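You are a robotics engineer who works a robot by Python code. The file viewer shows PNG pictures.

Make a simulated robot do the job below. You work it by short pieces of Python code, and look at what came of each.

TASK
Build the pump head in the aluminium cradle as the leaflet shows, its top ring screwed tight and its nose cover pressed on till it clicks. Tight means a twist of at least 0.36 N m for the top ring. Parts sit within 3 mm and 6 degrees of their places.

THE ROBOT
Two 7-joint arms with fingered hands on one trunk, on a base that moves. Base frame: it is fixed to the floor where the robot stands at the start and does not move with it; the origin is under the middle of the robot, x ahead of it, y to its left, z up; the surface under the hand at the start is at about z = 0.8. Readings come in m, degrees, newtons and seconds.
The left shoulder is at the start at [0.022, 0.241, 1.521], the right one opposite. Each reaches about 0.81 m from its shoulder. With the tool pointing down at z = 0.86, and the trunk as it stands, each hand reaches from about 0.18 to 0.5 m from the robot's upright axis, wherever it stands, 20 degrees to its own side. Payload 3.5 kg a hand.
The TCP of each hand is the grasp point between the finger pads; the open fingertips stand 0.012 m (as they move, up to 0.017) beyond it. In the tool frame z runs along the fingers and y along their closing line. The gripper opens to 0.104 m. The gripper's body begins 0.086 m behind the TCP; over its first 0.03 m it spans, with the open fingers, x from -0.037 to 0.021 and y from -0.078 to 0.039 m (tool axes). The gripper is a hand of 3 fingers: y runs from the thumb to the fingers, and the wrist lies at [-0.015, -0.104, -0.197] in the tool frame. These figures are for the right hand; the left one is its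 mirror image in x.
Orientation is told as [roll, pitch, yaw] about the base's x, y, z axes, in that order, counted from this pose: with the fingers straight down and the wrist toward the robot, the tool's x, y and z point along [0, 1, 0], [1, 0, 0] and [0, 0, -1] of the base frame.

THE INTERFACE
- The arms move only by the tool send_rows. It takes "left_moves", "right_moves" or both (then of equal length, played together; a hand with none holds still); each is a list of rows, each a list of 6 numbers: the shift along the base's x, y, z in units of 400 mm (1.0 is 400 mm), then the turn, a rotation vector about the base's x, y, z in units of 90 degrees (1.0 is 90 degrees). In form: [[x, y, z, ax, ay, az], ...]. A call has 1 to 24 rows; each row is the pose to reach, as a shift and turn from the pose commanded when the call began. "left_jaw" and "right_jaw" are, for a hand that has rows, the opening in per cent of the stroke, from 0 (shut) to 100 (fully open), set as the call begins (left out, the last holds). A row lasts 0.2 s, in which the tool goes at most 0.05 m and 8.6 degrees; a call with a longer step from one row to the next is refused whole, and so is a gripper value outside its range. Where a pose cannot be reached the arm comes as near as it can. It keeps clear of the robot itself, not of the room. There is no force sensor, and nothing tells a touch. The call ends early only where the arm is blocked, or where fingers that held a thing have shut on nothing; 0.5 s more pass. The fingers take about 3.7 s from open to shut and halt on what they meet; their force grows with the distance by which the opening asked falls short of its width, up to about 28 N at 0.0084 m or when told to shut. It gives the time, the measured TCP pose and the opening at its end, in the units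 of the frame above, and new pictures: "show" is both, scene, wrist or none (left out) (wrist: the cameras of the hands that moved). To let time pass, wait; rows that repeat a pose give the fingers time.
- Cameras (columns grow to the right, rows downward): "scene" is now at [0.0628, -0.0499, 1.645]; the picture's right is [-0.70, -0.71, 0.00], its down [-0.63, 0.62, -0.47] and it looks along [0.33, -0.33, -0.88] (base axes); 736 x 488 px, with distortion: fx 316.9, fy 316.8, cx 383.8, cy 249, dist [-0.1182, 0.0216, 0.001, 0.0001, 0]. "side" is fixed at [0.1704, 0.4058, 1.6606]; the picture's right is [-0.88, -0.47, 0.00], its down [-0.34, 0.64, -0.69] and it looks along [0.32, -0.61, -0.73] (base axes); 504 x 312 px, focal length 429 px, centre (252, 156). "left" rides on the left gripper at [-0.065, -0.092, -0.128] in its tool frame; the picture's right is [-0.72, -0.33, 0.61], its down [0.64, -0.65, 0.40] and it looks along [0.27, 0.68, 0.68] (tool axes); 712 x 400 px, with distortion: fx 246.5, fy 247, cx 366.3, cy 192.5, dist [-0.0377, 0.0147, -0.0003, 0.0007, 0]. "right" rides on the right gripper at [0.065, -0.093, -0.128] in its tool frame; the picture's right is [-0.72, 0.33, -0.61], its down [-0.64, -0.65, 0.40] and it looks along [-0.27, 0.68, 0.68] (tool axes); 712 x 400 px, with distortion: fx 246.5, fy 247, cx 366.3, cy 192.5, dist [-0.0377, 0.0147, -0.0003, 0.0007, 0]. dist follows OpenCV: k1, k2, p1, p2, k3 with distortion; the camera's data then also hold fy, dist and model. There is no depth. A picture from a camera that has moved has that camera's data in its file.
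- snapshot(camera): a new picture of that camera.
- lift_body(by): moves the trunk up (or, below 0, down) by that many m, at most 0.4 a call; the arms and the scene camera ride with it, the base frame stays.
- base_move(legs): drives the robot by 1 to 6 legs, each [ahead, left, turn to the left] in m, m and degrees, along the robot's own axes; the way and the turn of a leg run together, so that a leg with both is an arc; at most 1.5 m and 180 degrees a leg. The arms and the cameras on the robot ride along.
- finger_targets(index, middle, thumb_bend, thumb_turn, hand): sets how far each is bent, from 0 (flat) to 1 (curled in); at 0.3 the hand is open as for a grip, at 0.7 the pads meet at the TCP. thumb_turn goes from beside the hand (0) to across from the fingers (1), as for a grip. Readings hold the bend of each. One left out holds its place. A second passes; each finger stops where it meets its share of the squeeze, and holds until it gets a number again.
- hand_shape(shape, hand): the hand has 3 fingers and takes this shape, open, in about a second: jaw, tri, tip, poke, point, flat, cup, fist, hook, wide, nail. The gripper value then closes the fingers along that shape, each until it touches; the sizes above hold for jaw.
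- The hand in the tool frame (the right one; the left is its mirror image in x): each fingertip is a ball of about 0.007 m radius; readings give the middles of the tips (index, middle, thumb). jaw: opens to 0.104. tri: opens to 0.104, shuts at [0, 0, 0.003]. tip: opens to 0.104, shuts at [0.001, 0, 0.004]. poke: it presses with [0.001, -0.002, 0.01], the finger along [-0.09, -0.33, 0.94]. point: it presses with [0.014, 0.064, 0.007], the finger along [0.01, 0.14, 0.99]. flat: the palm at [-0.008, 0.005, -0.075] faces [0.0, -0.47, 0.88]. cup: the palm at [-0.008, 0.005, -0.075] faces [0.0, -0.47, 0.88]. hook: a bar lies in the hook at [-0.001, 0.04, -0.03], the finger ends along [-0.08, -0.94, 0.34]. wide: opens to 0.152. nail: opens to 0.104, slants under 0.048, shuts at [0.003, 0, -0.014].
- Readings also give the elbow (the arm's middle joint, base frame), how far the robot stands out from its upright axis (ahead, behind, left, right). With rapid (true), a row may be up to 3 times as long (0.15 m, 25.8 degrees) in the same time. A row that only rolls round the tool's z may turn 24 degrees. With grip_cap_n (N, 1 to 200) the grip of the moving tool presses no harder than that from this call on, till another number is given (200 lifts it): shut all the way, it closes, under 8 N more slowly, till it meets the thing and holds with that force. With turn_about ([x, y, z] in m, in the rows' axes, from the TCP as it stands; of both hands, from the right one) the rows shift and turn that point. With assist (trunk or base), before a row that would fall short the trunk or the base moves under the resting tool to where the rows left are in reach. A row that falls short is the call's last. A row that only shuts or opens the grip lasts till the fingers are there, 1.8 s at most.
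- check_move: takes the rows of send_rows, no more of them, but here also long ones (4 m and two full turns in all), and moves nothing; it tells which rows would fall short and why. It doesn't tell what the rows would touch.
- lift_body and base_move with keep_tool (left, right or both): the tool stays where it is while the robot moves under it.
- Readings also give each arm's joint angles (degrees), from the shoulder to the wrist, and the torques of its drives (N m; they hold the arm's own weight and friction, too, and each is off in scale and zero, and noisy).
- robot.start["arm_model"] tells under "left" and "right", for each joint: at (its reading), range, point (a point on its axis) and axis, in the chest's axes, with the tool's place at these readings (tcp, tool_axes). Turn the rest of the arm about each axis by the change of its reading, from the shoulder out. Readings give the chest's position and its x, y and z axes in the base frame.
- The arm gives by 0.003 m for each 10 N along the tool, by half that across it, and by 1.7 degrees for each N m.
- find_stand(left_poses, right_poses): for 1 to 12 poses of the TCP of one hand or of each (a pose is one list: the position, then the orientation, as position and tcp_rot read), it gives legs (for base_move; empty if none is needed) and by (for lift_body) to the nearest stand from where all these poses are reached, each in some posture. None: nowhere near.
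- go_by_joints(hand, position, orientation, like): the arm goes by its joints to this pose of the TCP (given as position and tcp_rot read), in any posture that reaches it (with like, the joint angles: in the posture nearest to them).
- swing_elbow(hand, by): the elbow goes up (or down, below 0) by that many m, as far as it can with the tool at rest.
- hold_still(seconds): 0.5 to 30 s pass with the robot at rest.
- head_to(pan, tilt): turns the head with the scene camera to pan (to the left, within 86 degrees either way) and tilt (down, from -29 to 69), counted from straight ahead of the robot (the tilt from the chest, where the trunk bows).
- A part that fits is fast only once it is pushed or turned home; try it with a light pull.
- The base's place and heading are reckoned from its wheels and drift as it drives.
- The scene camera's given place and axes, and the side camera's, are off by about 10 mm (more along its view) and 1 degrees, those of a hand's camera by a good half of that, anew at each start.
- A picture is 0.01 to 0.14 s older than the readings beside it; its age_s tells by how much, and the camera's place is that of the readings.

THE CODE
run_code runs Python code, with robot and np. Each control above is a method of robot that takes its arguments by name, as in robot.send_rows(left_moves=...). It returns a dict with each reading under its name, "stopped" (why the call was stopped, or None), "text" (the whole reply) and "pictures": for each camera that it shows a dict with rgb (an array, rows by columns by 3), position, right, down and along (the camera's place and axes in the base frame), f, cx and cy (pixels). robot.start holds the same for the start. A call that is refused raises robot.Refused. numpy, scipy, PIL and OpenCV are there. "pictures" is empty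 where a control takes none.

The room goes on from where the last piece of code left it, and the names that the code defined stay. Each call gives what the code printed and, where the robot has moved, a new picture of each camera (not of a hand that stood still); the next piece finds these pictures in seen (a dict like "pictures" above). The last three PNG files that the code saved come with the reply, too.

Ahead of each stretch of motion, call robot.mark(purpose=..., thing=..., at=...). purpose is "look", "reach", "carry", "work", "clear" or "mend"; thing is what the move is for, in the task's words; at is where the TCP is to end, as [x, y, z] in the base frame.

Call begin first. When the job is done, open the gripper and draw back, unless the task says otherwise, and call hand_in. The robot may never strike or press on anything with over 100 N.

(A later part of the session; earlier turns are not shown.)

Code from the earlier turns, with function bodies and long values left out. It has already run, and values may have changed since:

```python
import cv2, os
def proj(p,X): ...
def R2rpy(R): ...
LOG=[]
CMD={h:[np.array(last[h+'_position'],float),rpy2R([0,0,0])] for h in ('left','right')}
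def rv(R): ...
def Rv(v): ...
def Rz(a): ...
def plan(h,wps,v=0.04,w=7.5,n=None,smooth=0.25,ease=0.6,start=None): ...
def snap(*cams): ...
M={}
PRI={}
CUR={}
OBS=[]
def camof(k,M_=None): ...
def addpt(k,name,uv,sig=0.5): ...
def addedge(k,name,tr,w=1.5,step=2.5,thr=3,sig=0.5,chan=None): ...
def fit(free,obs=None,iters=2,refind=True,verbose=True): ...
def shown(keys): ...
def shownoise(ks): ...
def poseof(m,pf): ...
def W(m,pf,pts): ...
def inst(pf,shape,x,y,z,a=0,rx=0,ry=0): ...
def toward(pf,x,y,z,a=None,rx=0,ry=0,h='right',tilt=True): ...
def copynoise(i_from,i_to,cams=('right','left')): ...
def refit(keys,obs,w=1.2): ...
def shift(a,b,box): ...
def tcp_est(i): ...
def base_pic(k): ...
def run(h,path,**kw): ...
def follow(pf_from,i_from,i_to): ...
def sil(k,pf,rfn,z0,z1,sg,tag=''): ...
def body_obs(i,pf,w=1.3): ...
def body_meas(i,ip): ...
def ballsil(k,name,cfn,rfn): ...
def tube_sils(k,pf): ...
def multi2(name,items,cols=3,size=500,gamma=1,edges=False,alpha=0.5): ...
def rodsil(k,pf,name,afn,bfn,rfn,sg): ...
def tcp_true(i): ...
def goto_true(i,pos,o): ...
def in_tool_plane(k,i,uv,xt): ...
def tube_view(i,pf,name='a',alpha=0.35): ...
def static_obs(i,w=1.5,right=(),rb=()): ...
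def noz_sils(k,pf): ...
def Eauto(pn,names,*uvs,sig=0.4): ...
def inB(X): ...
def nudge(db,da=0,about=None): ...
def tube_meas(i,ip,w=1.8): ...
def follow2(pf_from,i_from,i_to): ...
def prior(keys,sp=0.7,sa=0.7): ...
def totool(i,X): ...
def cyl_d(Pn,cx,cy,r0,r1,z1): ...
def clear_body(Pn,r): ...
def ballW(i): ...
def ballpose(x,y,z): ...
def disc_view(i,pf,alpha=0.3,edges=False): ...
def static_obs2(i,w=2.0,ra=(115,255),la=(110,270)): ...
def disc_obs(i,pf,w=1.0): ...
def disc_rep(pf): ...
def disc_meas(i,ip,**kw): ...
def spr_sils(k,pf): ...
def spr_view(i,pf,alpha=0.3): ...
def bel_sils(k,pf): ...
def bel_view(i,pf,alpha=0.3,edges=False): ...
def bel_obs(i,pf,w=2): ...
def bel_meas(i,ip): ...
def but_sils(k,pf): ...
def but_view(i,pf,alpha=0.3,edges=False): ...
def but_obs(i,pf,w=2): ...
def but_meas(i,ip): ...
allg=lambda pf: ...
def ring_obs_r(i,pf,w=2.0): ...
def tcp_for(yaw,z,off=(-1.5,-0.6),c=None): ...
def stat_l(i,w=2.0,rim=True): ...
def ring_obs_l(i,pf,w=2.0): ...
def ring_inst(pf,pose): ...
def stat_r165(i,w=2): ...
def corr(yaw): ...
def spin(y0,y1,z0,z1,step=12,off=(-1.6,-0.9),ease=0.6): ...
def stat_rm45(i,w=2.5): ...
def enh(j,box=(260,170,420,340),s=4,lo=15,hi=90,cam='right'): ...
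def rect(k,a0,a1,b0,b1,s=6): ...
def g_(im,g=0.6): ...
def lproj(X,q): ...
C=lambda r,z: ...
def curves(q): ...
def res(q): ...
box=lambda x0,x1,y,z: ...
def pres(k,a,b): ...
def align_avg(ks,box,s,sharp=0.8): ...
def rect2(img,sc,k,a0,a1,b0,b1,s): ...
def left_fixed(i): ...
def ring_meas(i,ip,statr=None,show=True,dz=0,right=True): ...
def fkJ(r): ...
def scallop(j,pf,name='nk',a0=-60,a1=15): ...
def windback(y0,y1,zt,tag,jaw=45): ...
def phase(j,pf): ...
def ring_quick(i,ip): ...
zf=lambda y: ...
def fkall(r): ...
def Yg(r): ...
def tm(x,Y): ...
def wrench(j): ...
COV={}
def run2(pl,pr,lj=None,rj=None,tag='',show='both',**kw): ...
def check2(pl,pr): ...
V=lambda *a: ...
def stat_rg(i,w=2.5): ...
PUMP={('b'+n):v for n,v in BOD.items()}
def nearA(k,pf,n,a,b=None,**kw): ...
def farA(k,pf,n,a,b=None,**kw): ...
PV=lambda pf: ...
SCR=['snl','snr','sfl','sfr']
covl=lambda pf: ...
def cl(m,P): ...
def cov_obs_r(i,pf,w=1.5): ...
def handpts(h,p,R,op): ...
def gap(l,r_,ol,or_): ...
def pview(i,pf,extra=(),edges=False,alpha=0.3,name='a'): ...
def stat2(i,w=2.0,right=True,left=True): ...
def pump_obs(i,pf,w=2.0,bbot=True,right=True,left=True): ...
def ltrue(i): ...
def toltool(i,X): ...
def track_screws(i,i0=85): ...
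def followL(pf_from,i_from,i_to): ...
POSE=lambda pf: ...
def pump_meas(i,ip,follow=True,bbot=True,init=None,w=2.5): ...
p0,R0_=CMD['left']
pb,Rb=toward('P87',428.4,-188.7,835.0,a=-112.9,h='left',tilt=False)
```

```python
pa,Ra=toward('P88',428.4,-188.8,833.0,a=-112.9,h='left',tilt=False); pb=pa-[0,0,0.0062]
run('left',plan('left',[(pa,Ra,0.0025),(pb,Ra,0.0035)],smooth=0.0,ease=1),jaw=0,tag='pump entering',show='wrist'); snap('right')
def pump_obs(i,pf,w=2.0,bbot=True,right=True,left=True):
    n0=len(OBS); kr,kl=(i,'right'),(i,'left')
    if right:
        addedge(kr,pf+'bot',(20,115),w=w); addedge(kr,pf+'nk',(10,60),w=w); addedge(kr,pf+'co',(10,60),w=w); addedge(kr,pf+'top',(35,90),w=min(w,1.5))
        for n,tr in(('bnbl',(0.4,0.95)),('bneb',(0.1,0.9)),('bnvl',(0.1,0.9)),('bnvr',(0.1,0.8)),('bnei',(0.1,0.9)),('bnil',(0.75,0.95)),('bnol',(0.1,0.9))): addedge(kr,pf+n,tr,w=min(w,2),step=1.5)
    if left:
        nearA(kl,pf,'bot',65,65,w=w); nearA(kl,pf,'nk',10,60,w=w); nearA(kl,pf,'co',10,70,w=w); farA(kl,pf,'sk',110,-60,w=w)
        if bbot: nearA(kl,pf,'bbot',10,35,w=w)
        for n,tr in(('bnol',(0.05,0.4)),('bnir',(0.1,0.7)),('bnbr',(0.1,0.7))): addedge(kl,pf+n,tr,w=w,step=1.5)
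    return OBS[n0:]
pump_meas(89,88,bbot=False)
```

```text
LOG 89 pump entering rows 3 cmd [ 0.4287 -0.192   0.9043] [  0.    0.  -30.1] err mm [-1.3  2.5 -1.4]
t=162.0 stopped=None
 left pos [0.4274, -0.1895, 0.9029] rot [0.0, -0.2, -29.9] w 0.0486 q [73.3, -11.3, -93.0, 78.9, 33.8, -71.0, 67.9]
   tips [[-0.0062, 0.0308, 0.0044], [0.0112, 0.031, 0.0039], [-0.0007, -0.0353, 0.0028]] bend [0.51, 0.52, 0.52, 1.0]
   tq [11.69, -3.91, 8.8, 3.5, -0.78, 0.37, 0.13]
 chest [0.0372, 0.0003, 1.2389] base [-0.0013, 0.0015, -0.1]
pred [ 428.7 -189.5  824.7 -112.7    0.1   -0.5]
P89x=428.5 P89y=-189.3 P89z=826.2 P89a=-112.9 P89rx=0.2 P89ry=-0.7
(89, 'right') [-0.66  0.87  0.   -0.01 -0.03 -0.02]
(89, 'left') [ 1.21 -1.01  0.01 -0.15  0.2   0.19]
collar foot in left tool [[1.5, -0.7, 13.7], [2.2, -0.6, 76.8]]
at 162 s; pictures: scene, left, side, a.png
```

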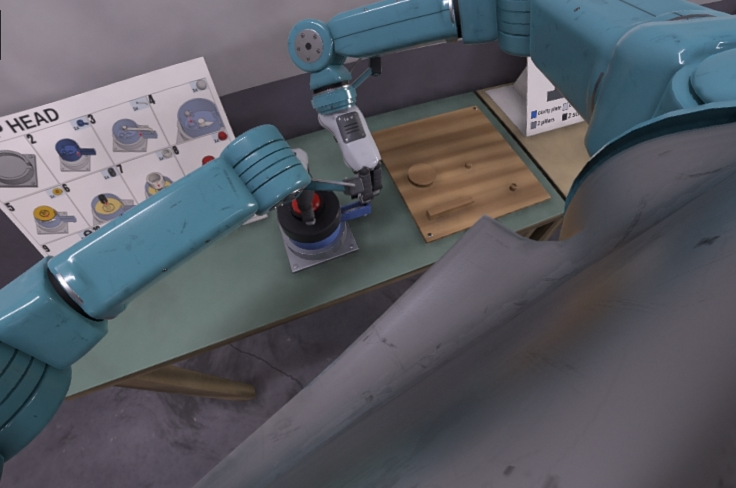

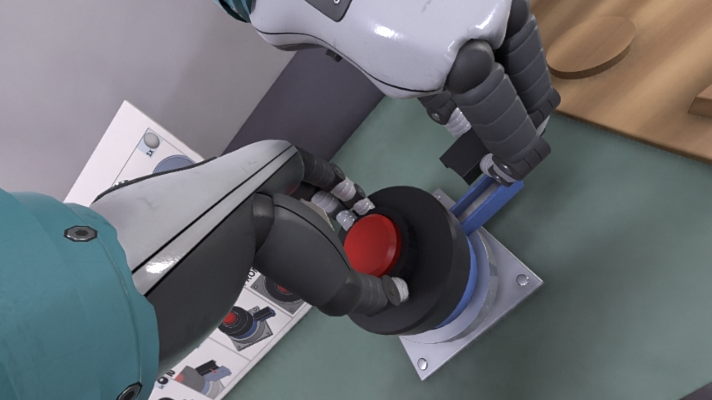

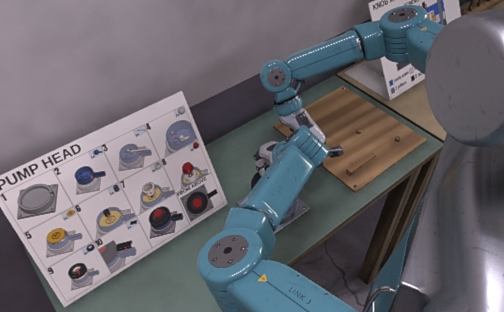

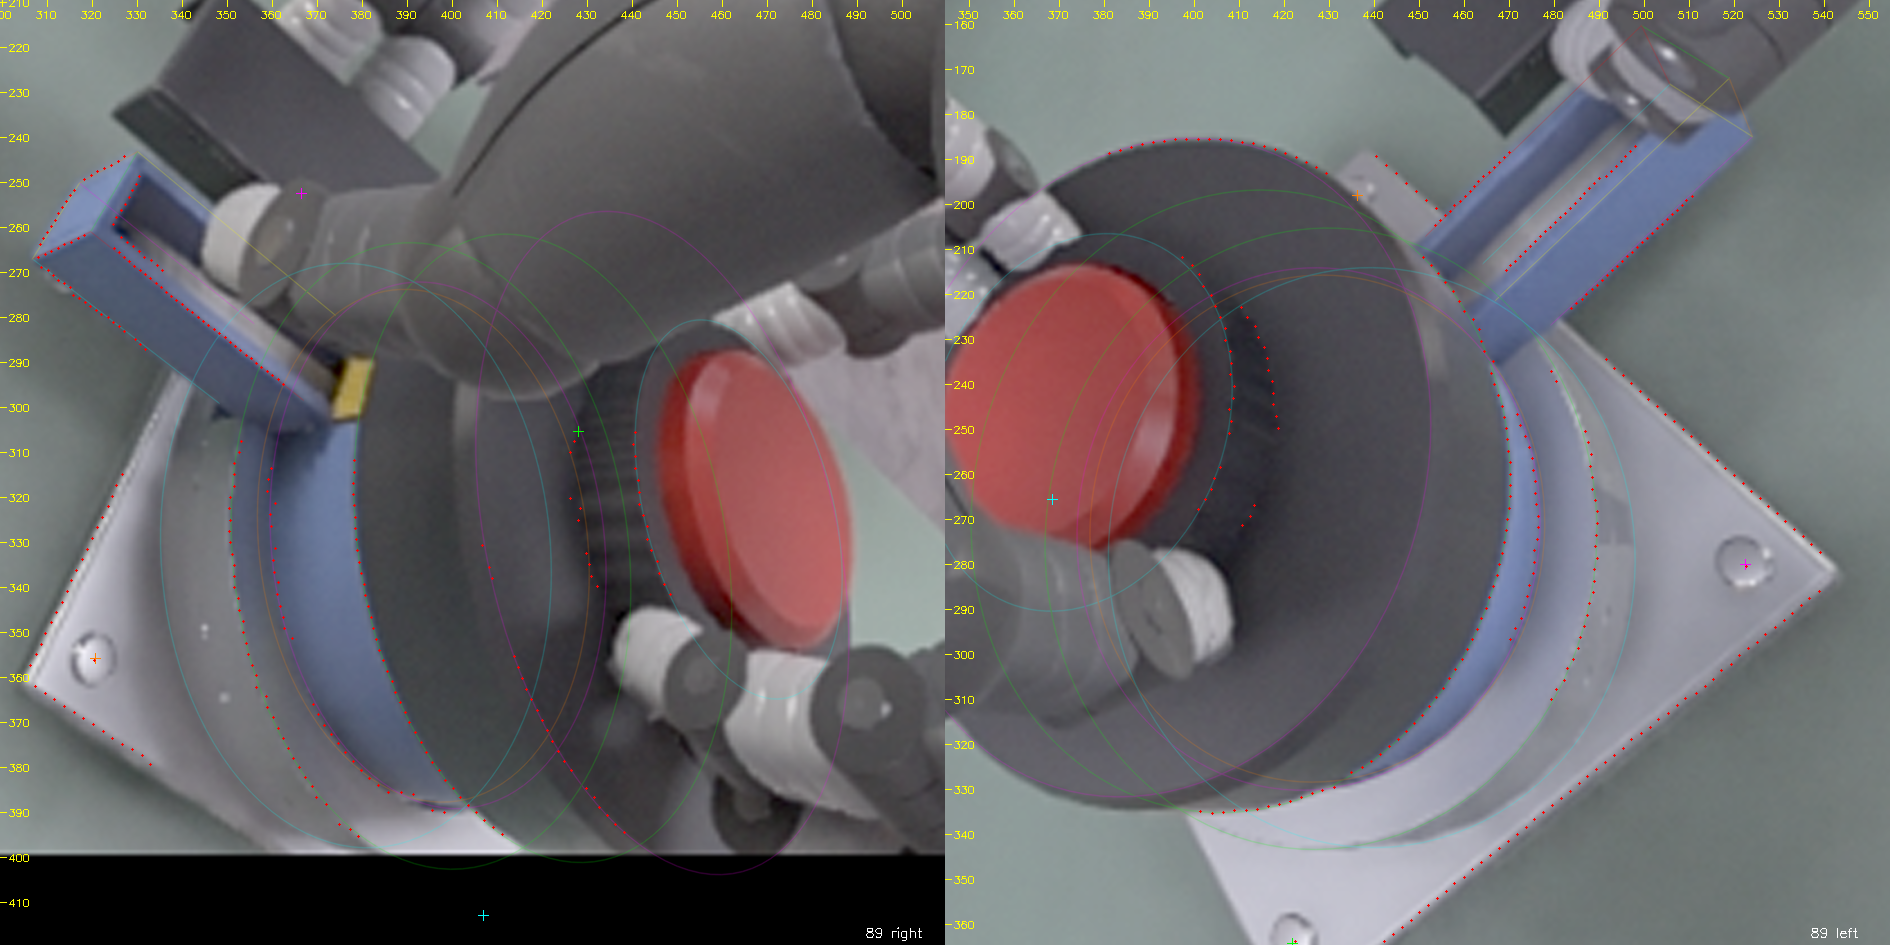

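```python
K=inst('C89',COV,*follow2('C84',84,89)); print(np.round(POSE('C89'),1))
p0,R0_=CMD['left']
an=-112.9; ctr=V(428.4,-188.9,0)+Rz(an)@V(87.5,0,0)
pb,Rb=toward('C89',ctr[0],ctr[1],850.0,a=an+180,h='right',tilt=False)
pr=plan('right',[(pb+Rz(an)@V(0.003,0,0.014),Rb,0.014),(pb,Rb,0.010)])
pl=plan('left',[(p0+[0.0002,0.0004,-0.0092],None)],n=len(pr))
print([round(gap(a,b,0.059,0.025)*1000) for a,b in zip(pl,pr)]); check2(pl,pr)
robot.mark(purpose='carry',thing='nose cover',at=[float(x) for x in pb-[0,0,0.017]])
run2(pl,pr,lj=0,rj=0,tag='pump seated, cover above',show='both')
def pump_obs(i,pf,w=2.0,bbot=False,right=True,left=True):
    n0=len(OBS); kr,kl=(i,'right'),(i,'left')
    if right:
        addedge(kr,pf+'bot',(40,115),w=w)
        for n,tr in(('bnbl',(0.6,0.95)),('bneb',(0.1,0.9)),('bnvl',(0.1,0.9)),('bnvr',(0.1,0.8))): addedge(kr,pf+n,tr,w=min(w,2),step=1.5)
    if left:
        nearA(kl,pf,'bot',65,45,w=w); nearA(kl,pf,'nk',10,60,w=w); nearA(kl,pf,'co',10,70,w=w); farA(kl,pf,'sk',110,-60,w=w)
        for n,tr in(('bnbr',(0.1,0.4)),): addedge(kl,pf+n,tr,w=w,step=1.5)
    return OBS[n0:]
i=90; kr,kl=(i,'right'),(i,'left'); NK=copynoise(89,i)
KP=inst('P90',PUMP,428.4,-188.9,819.7,-112.9); K=inst('C90',COV,*follow2('C89',89,90))
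multi2('a',[(kr,(385,290),105,PV('P90')+['cout','cin'],SCR),(kl,(460,260),105,PV('P90')+['cout','cin'],SCR)],cols=2,size=945,gamma=0.55,alpha=0.25)
```

```text
[ 389.  -285.2  886.8   66.    -0.9   -1.2]
[37, 29, 24, 20, 19]
every row is in reach
left fingertips at the last pose, as now bent (base frame): [[0.452, -0.211, 0.89], [0.461, -0.196, 0.89], [0.398, -0.173, 0.891]]
right fingertips at the last pose, as now bent (base frame): [[0.375, -0.269, 0.859], [0.381, -0.254, 0.86], [0.41, -0.276, 0.861]]
LOG 90 pump seated, cover above left rows 5 cmd [ 0.4289 -0.1916  0.8951] [  0.    0.  -30.1] err mm [0.4 2.1 0.7]
LOG 90 pump seated, cover above right rows 5 cmd [ 0.392  -0.2693  0.8632] [  0.    0.  160.1] err mm [ 0.1 -1.5 -1.6]
t=163.5 stopped=None
 left pos [0.4293, -0.1895, 0.8958] rot [0.0, -0.2, -29.9] w 0.0486 q [70.2, -11.2, -91.1, 77.9, 31.1, -71.1, 65.8]
   tips [[-0.0062, 0.0308, 0.0044], [0.0119, 0.0307, 0.0042], [-0.0007, -0.0353, 0.0028]] bend [0.51, 0.52, 0.53, 1.0]
   tq [10.47, -4.65, 6.73, 2.46, -0.28, 0.27, 0.04]
 right pos [0.3921, -0.2708, 0.8616] rot [0.1, 0.0, 159.9] w 0.0195 q [78.4, 45.0, -97.2, 81.6, 111.2, -90.1, -126.5]
   tips [[0.0054, 0.0158, 0.004], [-0.0106, 0.0156, 0.0039], [-0.0012, -0.0188, 0.0031]] bend [0.64, 0.63, 0.62, 1.0]
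   tq [9.34, 3.61, 5.67, 1.42, 0.4, -0.3, -0.14]
 chest [0.0367, 0.0005, 1.2404] base [-0.0013, 0.0015, -0.1]
at 163 s; pictures: scene, right, left, side, a.png
```

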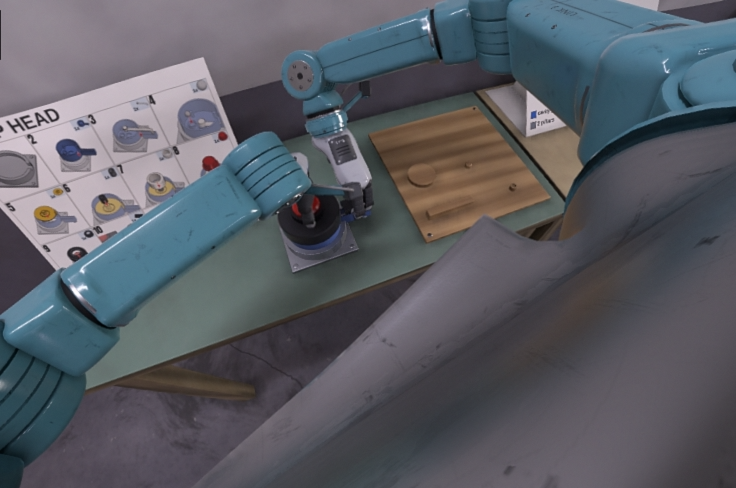

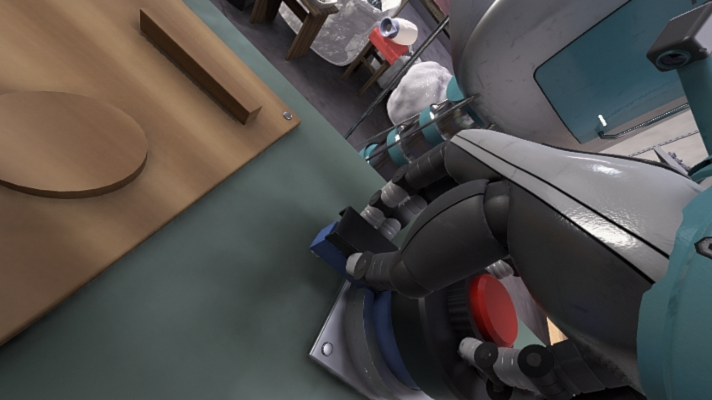

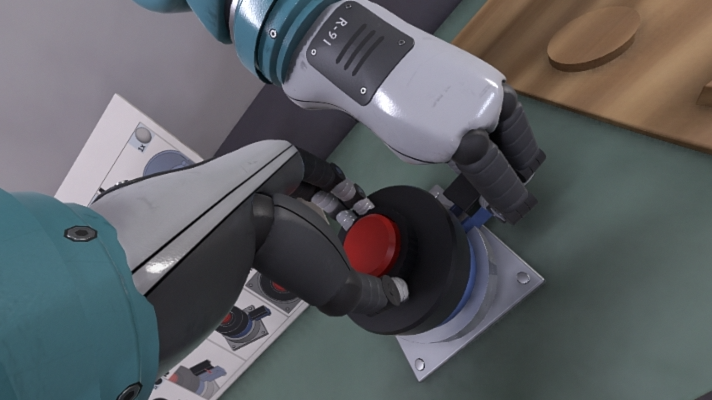

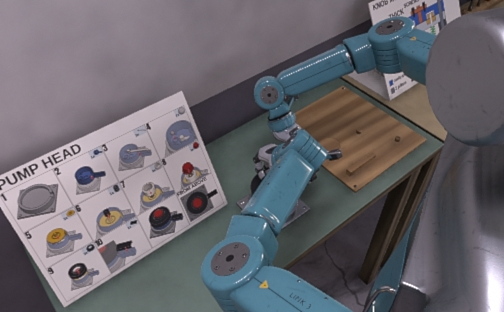

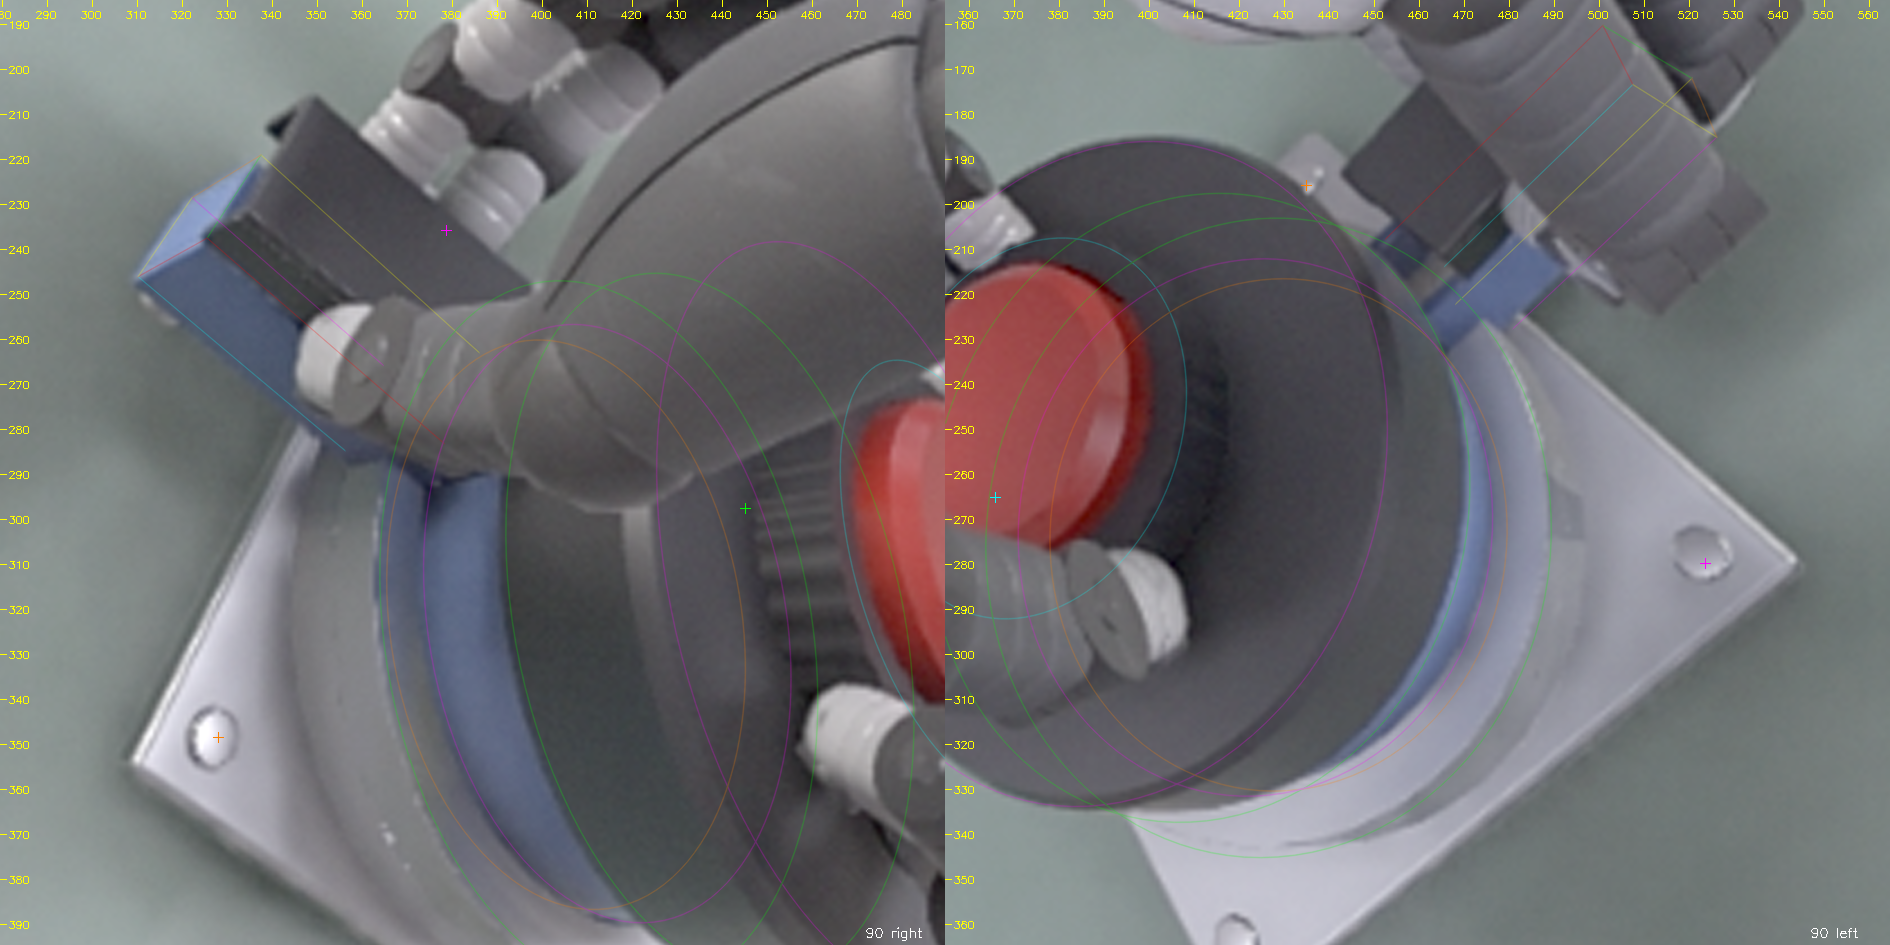

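```python
def stat2(i,w=2.0,right=True,left=True):
    n0=len(OBS); kr,kl=(i,'right'),(i,'left')
    if right:
        addedge(kr,'cout',(-90,-10),w=w); addedge(kr,'plbpx',(0.68,0.97),w=w); addedge(kr,'plbpy',(0.6,0.97),w=w)
    if left:
        addedge(kl,'cout',(-185,-135),w=w); addedge(kl,'plbmy',(0.03,0.97),w=w); addedge(kl,'pltpx',(0.03,0.35),w=w); addedge(kl,'pltmx',(0.02,0.13),w=w)
    return OBS[n0:]
def cov_obs_l(i,pf,w=2):
    n0=len(OBS)
    for n,tr in(('tm',(0.62,0.97)),('bp',(0.75,0.97)),('ep',(0.05,0.9)),('wpp',(0.1,0.9))): addedge((i,'left'),pf+n,tr,w=w,step=1.2)
    return OBS[n0:]
def rel(pc,pp):
    Rc,tc=poseof(M,pc); Rp,tp=poseof(M,pp); R=Rp.T@Rc@Rz(180); t=Rp.T@(tc-tp)
    print('cover in pump frame: bottom centre',t.round(2),'(goal %.1f 0 %.1f)'%(M['nL']-M['CL'],22.8-M['CH']+M['CT']),'rot',np.degrees(rv(R)).round(2),'ends y',(t+R@[-26.6,0,0])[1].round(2),(t+R@[26.6,0,0])[1].round(2)); return t,R
def cov_meas(i,ip,initP=None,initC=None,w=2.5,show=True):
    kr,kl=(i,'right'),(i,'left'); NK=copynoise(ip,i); O=stat2(i,3); refit(NK,O); O=O+track_screws(i); refit(NK,O); pp,pc='P%d'%i,'C%d'%i
    KP=inst(pp,PUMP,*(POSE('P%d'%ip) if initP is None else initP)); O2=pump_obs(i,pp,w); refit(KP,O2); fit(KP+NK,O+O2,verbose=False)
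    KC=inst(pc,COV,*(follow2('C%d'%ip,ip,i) if initC is None else initC)); print('pred',end=' '); rel(pc,pp)
    O3=cov_obs_r(i,pc,w)+cov_obs_l(i,pc,w); refit(KC,O3); fit(KP+KC+NK,O+O2+O3,verbose=False); shown(KP); shown(KC); shownoise([kr,kl]); rel(pc,pp)
    print('in tool',totool(i,W(M,pc,[[0,0,0],[-26.7,0,0],[26.7,0,0]])).round(1).tolist(),'collar',toltool(i,W(M,pp,[[0,0,M['ZR']+M['Gh2']]])).round(1).tolist())
    if show: cov_view(i)
    return O+O2+O3,KP+KC+NK
def cov_view(i,alpha=0.25,edges=True,name='a'):
    pp,pc='P%d'%i,'C%d'%i; ls=[pp+n for n in('bnol','bnor','bnet','bnbr','bnbl','bnvr','bnvl','bneb')]
    multi2(name,[((i,'right'),(350,240),45,covl(pc)+ls,[]),((i,'left'),(470,200),36,covl(pc)+ls,[])],cols=2,size=936,gamma=0.55,alpha=alpha,edges=edges)
OO,KK=cov_meas(90,89,initP=POSE('P90'))
```

```text
pred cover in pump frame: bottom centre [88.05 -0.28 30.54] (goal 84.3 0 12.9) rot [ 1.64 -0.32 -0.53] ends y -0.04 -0.53
P90x=428.8 P90y=-188.5 P90z=819.0 P90a=-112.6 P90rx=0.2 P90ry=0.2
C90x=395.6 C90y=-269.5 C90z=850.0 C90a=69.8 C90rx=-1.1 C90ry=-1.4
(90, 'right') [ 0.22  0.72 -0.21  0.07  0.02 -0.07]
(90, 'left') [ 1.09 -0.63 -0.59  0.04  0.18  0.06]
cover in pump frame: bottom centre [87.47  0.39 31.19] (goal 84.3 0 12.9) rot [ 1.92 -0.62  2.35] ends y -0.7 1.47
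in tool [[-1.6, -1.8, 12.1], [25.1, -1.7, 11.9], [-28.3, -1.8, 12.3]] collar [[1.4, -0.4, 14.0]]
at 163 s; pictures: a.png
```

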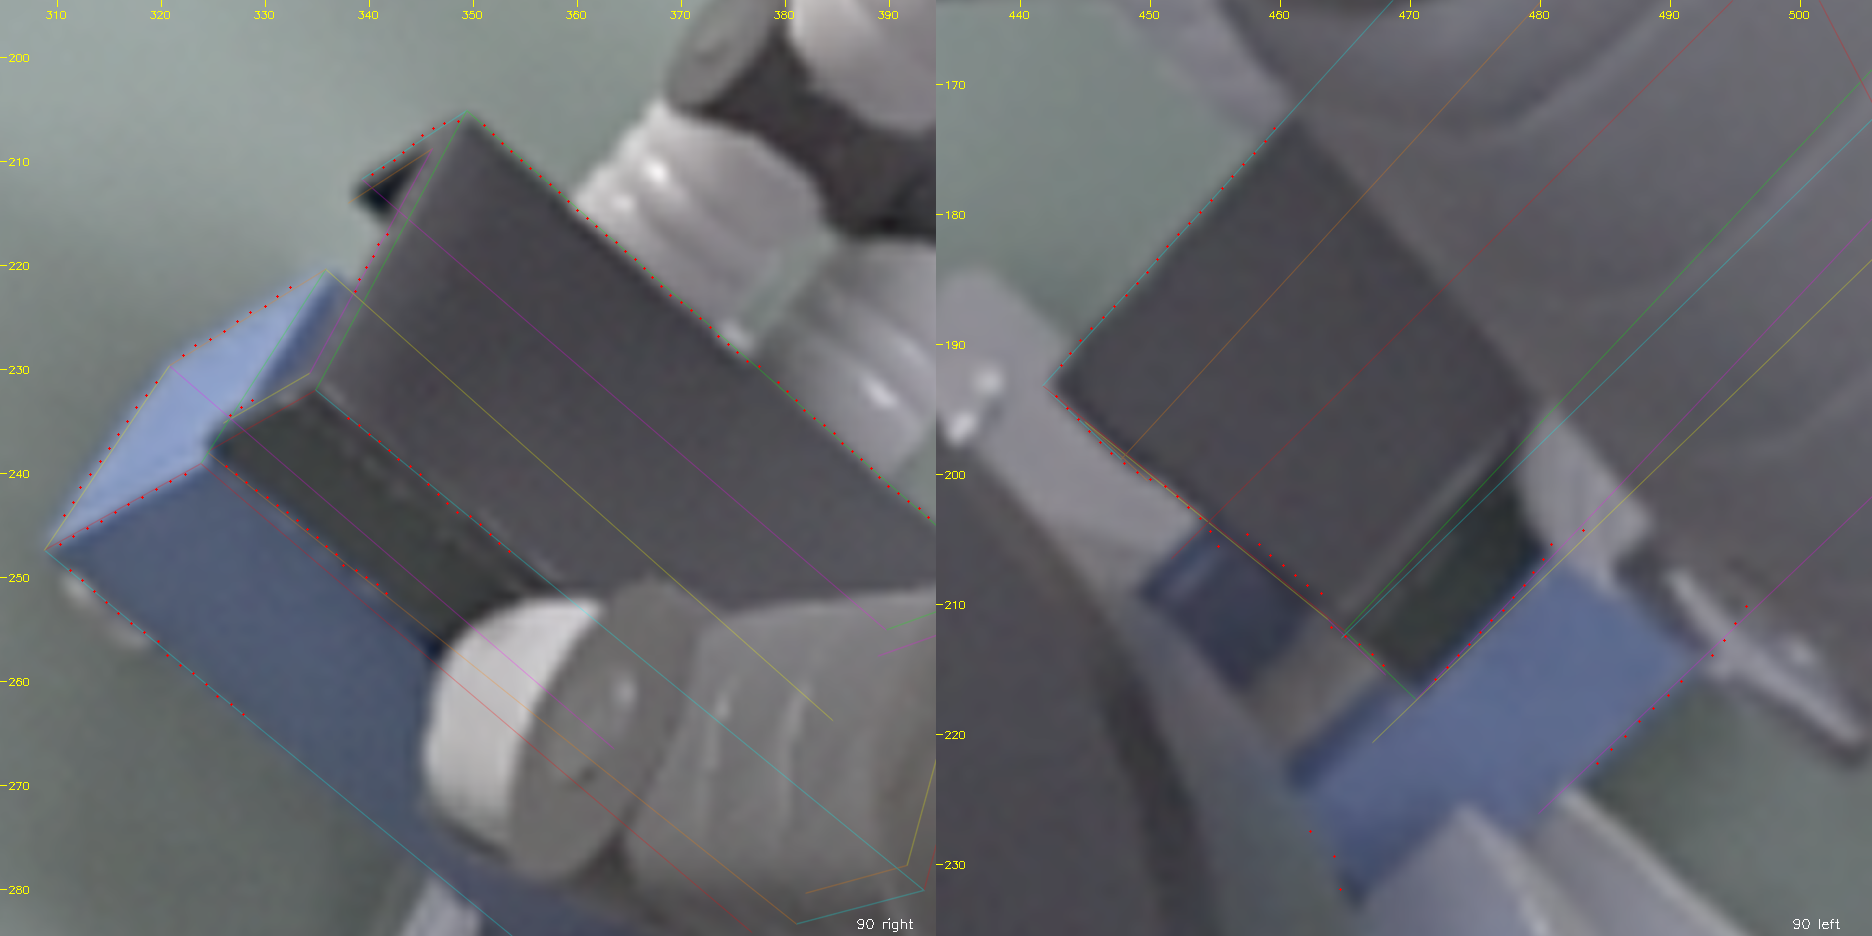

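```python
def cov_to(i,x,y,z,gain=1.0):
    Rc,tc=poseof(M,'C%d'%i); Rp,tp=poseof(M,'P%d'%i); D=Rv(rv(Rp@Rz(180)@Rc.T)*gain)
    return D@(CMD['right'][0]-tc/1000)+(tp+Rp@V(x,y,z))/1000, D@CMD['right'][1]
pb,Rb=cov_to(90,84.5,0,24.6,0.9); print(pb,R2rpy(Rb))
pr=plan('right',[(pb,Rb)],n=3); p0,_=CMD['left']; pl=plan('left',[(p0+[0,0,-0.0015],None)],n=3)
print([round(gap(a,b,0.059,0.025)*1000) for a,b in zip(pl,pr)]); check2(pl,pr)
run2(pl,pr,lj=0,rj=0,grip_cap_n=22,tag='cover aligned',show='wrist')
OO,KK=cov_meas(91,90)
```

```text
[ 0.3931 -0.2665  0.8567] [ -0.5983  -1.7189 158.0308]
[18, 18, 18]
every row is in reach
left fingertips at the last pose, as now bent (base frame): [[0.452, -0.211, 0.889], [0.461, -0.195, 0.889], [0.398, -0.173, 0.89]]
right fingertips at the last pose, as now bent (base frame): [[0.377, -0.266, 0.853], [0.383, -0.25, 0.854], [0.412, -0.273, 0.853]]
LOG 91 cover aligned left rows 3 cmd [ 0.4289 -0.1916  0.8936] [  0.    0.  -30.1] err mm [0.5 2.1 2. ]
LOG 91 cover aligned right rows 3 cmd [ 0.3931 -0.2665  0.8567] [ -0.6  -1.7 158. ] err mm [ 0.3 -2.3  0.9]
t=164.3 stopped=None
 left pos [0.4294, -0.1895, 0.8956] rot [0.0, -0.3, -29.9] w 0.0483 q [70.2, -11.2, -91.1, 77.9, 31.0, -71.0, 65.8]
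   tips [[-0.0062, 0.0308, 0.0044], [0.011, 0.0311, 0.0042], [-0.0007, -0.0353, 0.0028]] bend [0.52, 0.52, 0.53, 1.0]
   tq [8.78, -3.47, 5.38, 2.98, -0.02, 0.03, 0.05]
 right pos [0.3934, -0.2688, 0.8576] rot [-0.5, -1.7, 158.2] w 0.0183 q [77.1, 44.2, -96.7, 78.9, 112.8, -90.0, -127.3]
   tips [[0.0054, 0.0158, 0.004], [-0.0128, 0.0158, 0.0041], [0.0001, -0.0181, 0.0029]] bend [0.63, 0.63, 0.62, 1.0]
   tq [9.53, 3.65, 5.76, 1.4, 0.41, -0.35, -0.19]
 chest [0.0369, 0.0005, 1.2403] base [-0.0013, 0.0015, -0.1]
pred cover in pump frame: bottom centre [85.02 -0.63 25.24] (goal 84.3 0 12.9) rot [-0.02  0.3   0.53] ends y -0.87 -0.38
P91x=428.8 P91y=-189.0 P91z=818.8 P91a=-112.5 P91rx=-0.4 P91ry=0.1
C91x=395.3 C91y=-267.0 C91z=844.6 C91a=67.5 C91rx=-0.9 C91ry=-0.2
(91, 'right') [-0.72  0.57 -0.02  0.08  0.07 -0.1 ]
(91, 'left') [ 1.04 -0.66 -0.67  0.04  0.14  0.06]
cover in pump frame: bottom centre [85.05 -0.99 25.18] (goal 84.3 0 12.9) rot [ 0.47 -0.34  0.01] ends y -0.99 -0.99
in tool [[-1.6, -1.4, 12.2], [25.1, -1.1, 11.6], [-28.3, -1.6, 12.8]] collar [[1.5, -0.7, 14.0]]
at 164 s; pictures: scene, right, side, a.png
```

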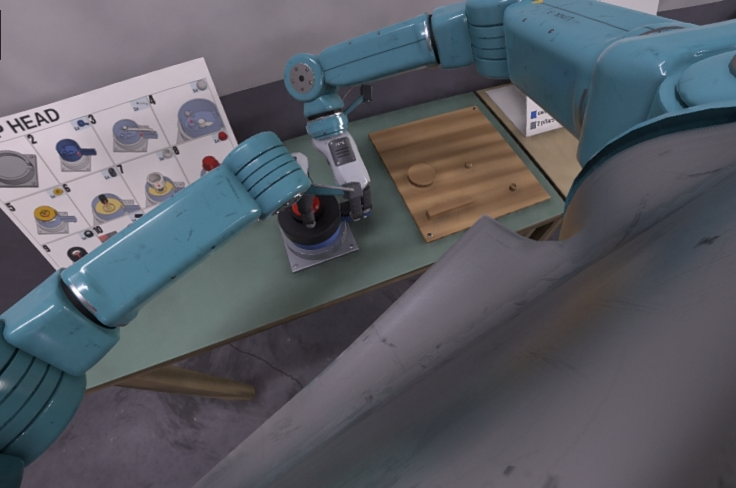

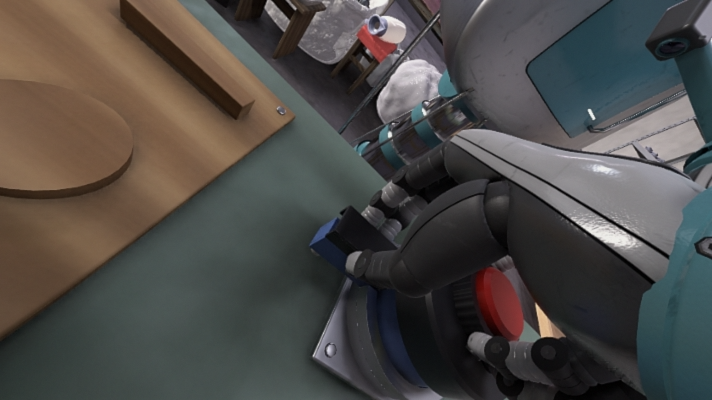

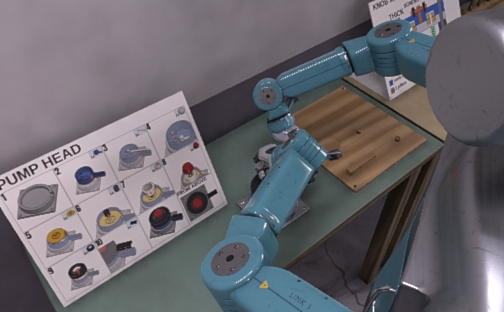

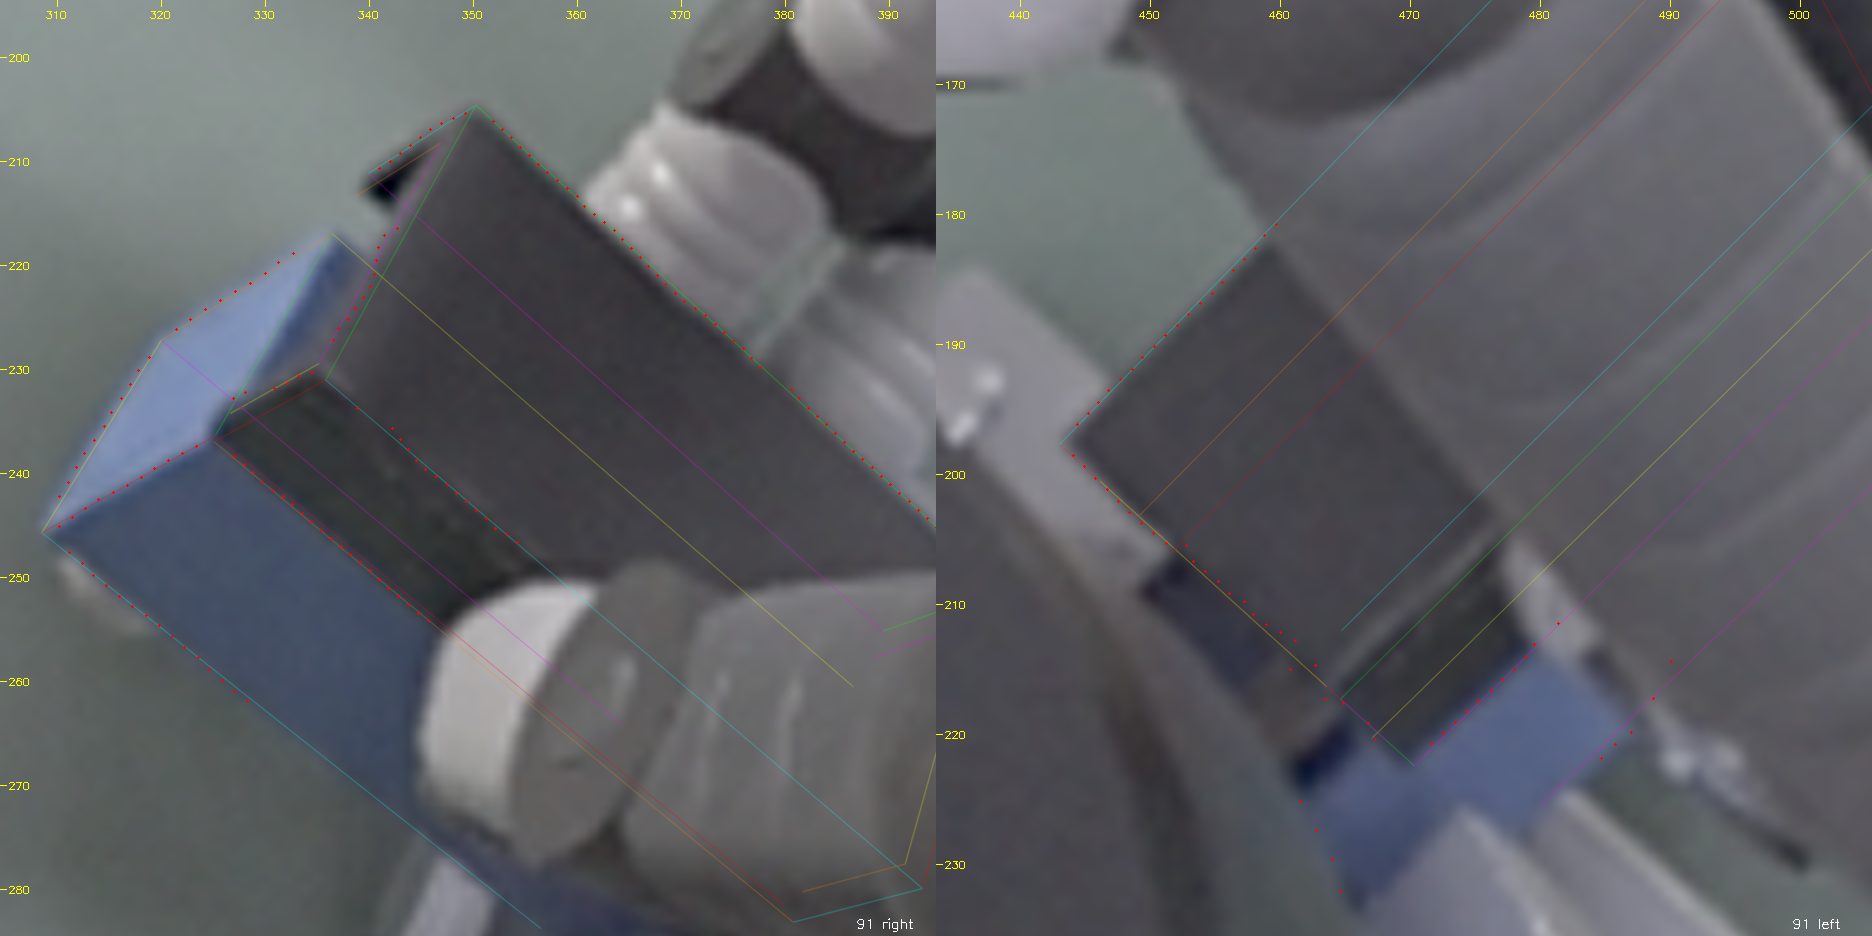

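```python
pa,Ra=cov_to(91,84.3,0.05,23.8,0.5); pb=pa-[0,0,0.0055]
robot.mark(purpose='work',thing='nose cover',at=[float(x) for x in pb-[0,0,0.0055]])
run('right',plan('right',[(pa,Ra,0.002),(pb,Ra,0.003)],smooth=0,ease=1),tag='cover entering',show='wrist'); snap('left')
wrench(92); OO,KK=cov_meas(92,91)
```

```text
LOG 92 cover entering rows 3 cmd [ 0.3944 -0.2663  0.8498] [ -0.8  -2.  158. ] err mm [ 1.2 -0.2 -0.6]
t=165.3 stopped=None
 right pos [0.3956, -0.2665, 0.8492] rot [-0.9, -2.0, 158.2] w 0.0183 q [76.3, 43.2, -96.6, 76.9, 112.8, -90.0, -128.7]
   tips [[0.0054, 0.0158, 0.004], [-0.0128, 0.0158, 0.0041], [0.0001, -0.0181, 0.0029]] bend [0.63, 0.63, 0.62, 1.0]
   tq [9.24, 2.82, 5.71, 0.58, 0.34, -0.26, -0.14]
 chest [0.0369, 0.0004, 1.2403] base [-0.0013, 0.0015, -0.1]
92 dtau [-0.24 -0.5   0.23 -0.39 -0.04  0.13  0.04] | hand exerts (tool axes) F [-0.5 -0.8  0.7] T [-0.11  0.06  0.04] sd Tz 0.08 sdFz 0.7
pred cover in pump frame: bottom centre [83.57 -0.04 18.  ] (goal 84.3 0 12.9) rot [ 0.06  0.28 -0.34] ends y 0.12 -0.2
P92x=428.6 P92y=-189.1 P92z=818.8 P92a=-112.1 P92rx=-0.6 P92ry=0.1
C92x=396.0 C92y=-264.8 C92z=836.2 C92a=65.1 C92rx=5.3 C92ry=4.2
(92, 'right') [-0.35 -0.08 -0.71  0.04  0.15 -0.1 ]
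(92, 'left') [ 0.8  -0.63 -0.54  0.02  0.01 -0.07]
cover in pump frame: bottom centre [82.61 -1.67 16.64] (goal 84.3 0 12.9) rot [-6.09  3.79 -2.68] ends y -0.33 -3.0
in tool [[-2.5, 0.2, 13.7], [24.2, 1.6, 14.8], [-29.1, -1.2, 12.5]] collar [[1.6, -0.7, 13.9]]
at 165 s; pictures: scene, right, side, a.png
```

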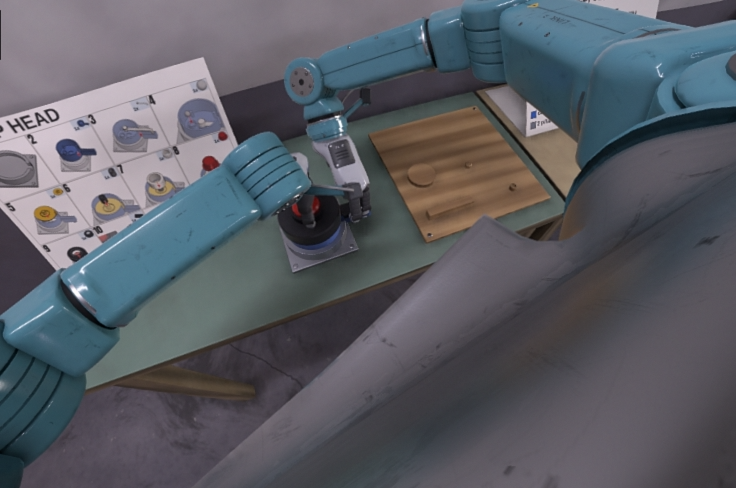

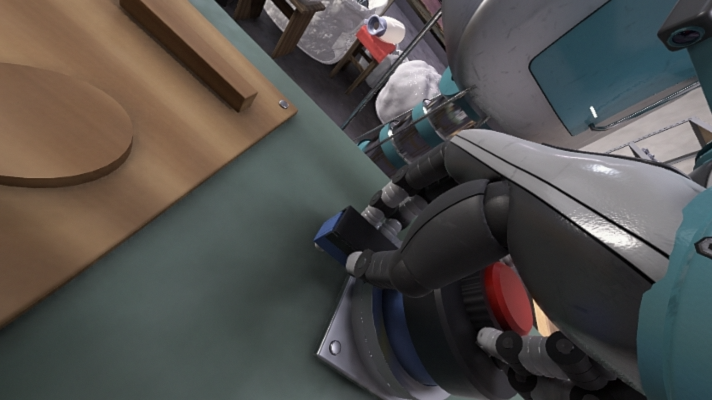

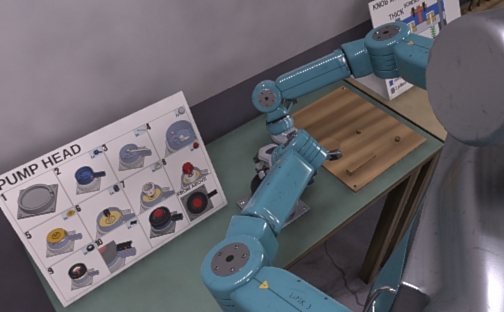

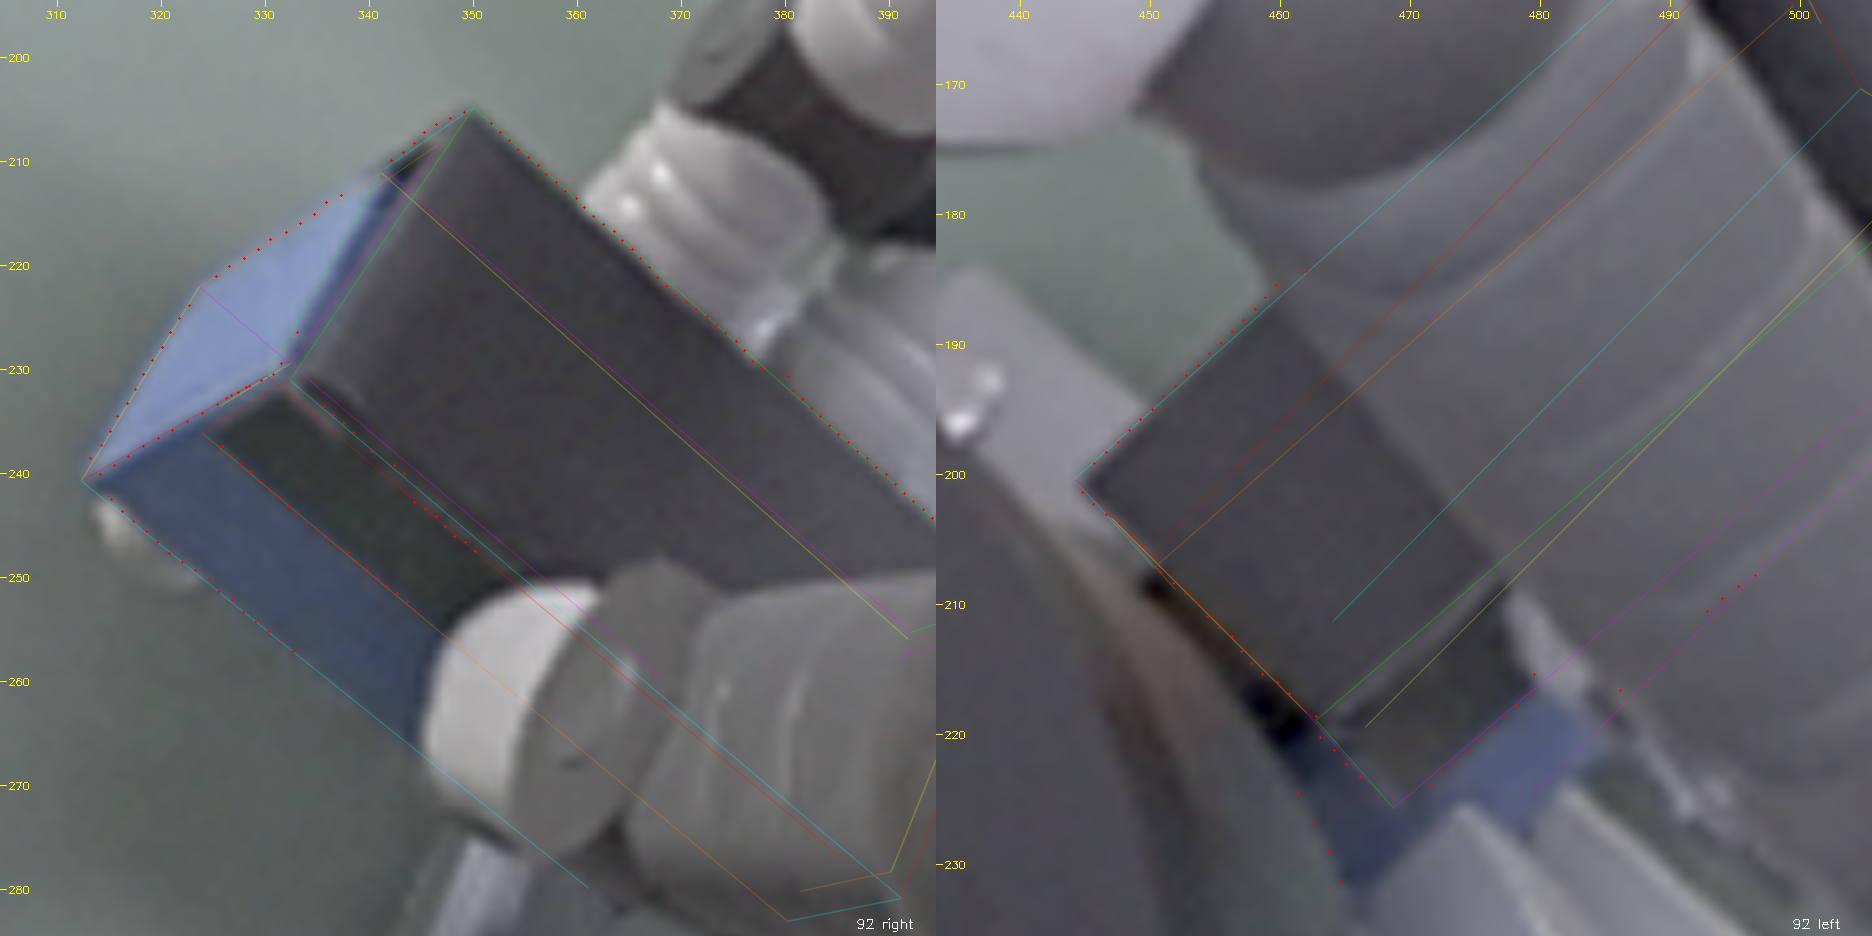

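```python
def cov_obs_r(i,pf,w=1.5):
    n0=len(OBS)
    for n,tr in(('tp',(0.03,0.92)),('bm',(0.03,0.35)),('vmp',(0.2,0.9))): addedge((i,'right'),pf+n,tr,w=w,step=1.2)
    return OBS[n0:]
def cov_obs_l(i,pf,w=2):
    n0=len(OBS)
    for n,tr in(('tm',(0.7,0.97)),('bp',(0.78,0.97)),('ep',(0.05,0.3))): addedge((i,'left'),pf+n,tr,w=w,step=1.2)
    return OBS[n0:]
def pump_obs(i,pf,w=2.0,bbot=False,right=True,left=True):
    n0=len(OBS); kr,kl=(i,'right'),(i,'left')
    addedge(kr,pf+'bot',(45,115),w=w)
    for n,tr in(('bnbl',(0.6,0.85)),('bneb',(0.1,0.9)),('bnvl',(0.05,0.5)),('bnvr',(0.05,0.6))): addedge(kr,pf+n,tr,w=w,step=1.2)
    nearA(kl,pf,'bot',65,25,w=w); nearA(kl,pf,'nk',10,60,w=w); nearA(kl,pf,'co',10,70,w=w); farA(kl,pf,'sk',110,-60,w=w)
    return OBS[n0:]
def cov_meas(i,ip,initP=None,initC=None,w=2.0,show=True,sd=0.3):
    OBS[:]=[o for o in OBS if o['k'][0]!=i]
    kr,kl=(i,'right'),(i,'left'); NK=copynoise(ip,i); O=stat2(i,3); refit(NK,O); O=O+track_screws(i); refit(NK,O); pp,pc='P%d'%i,'C%d'%i
    KP=inst(pp,PUMP,*(POSE('P%d'%ip) if initP is None else initP)); O2=pump_obs(i,pp,w); refit(KP,O2); fit(KP+NK,O+O2,verbose=False)
    KC=inst(pc,COV,*(follow2('C%d'%ip,ip,i) if initC is None else initC)); print('pred',end=' '); rel(pc,pp)
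    for kk in KC: PRI[kk]=(M[kk],sd if kk[len(pc):] in 'xyz' else sd*1.5)
    O3=cov_obs_r(i,pc,w)+cov_obs_l(i,pc,w); refit(KC,O3); fit(KP+KC+NK,O+O2+O3,verbose=False); shown(KP); shown(KC); shownoise([kr,kl]); rel(pc,pp)
    print('in tool',totool(i,W(M,pc,[[0,0,0],[-26.7,0,0],[26.7,0,0]])).round(1).tolist(),'collar',toltool(i,W(M,pp,[[0,0,M['ZR']+M['Gh2']]])).round(1).tolist())
    if show: cov_view(i)
    return O+O2+O3,KP+KC+NK
OO,KK=cov_meas(92,91,w=1.5)
```

```text
pred cover in pump frame: bottom centre [83.61  0.05 18.13] (goal 84.3 0 12.9) rot [ 0.13  0.07 -0.28] ends y 0.17 -0.08
P92x=428.6 P92y=-189.1 P92z=818.7 P92a=-112.2 P92rx=-0.6 P92ry=0.2
C92x=397.0 C92y=-266.2 C92z=837.7 C92a=67.7 C92rx=-0.1 C92ry=-0.2
(92, 'right') [-0.43 -0.24 -0.77  0.06  0.11 -0.15]
(92, 'left') [ 0.98 -0.63 -0.61  0.06  0.15  0.08]
cover in pump frame: bottom centre [83.59 -0.09 18.06] (goal 84.3 0 12.9) rot [ 0.19  0.62 -0.05] ends y -0.06 -0.11
in tool [[-1.6, -1.2, 12.3], [25.1, -1.1, 11.9], [-28.3, -1.4, 12.6]] collar [[1.5, -0.6, 14.0]]
at 165 s; pictures: a.png
```

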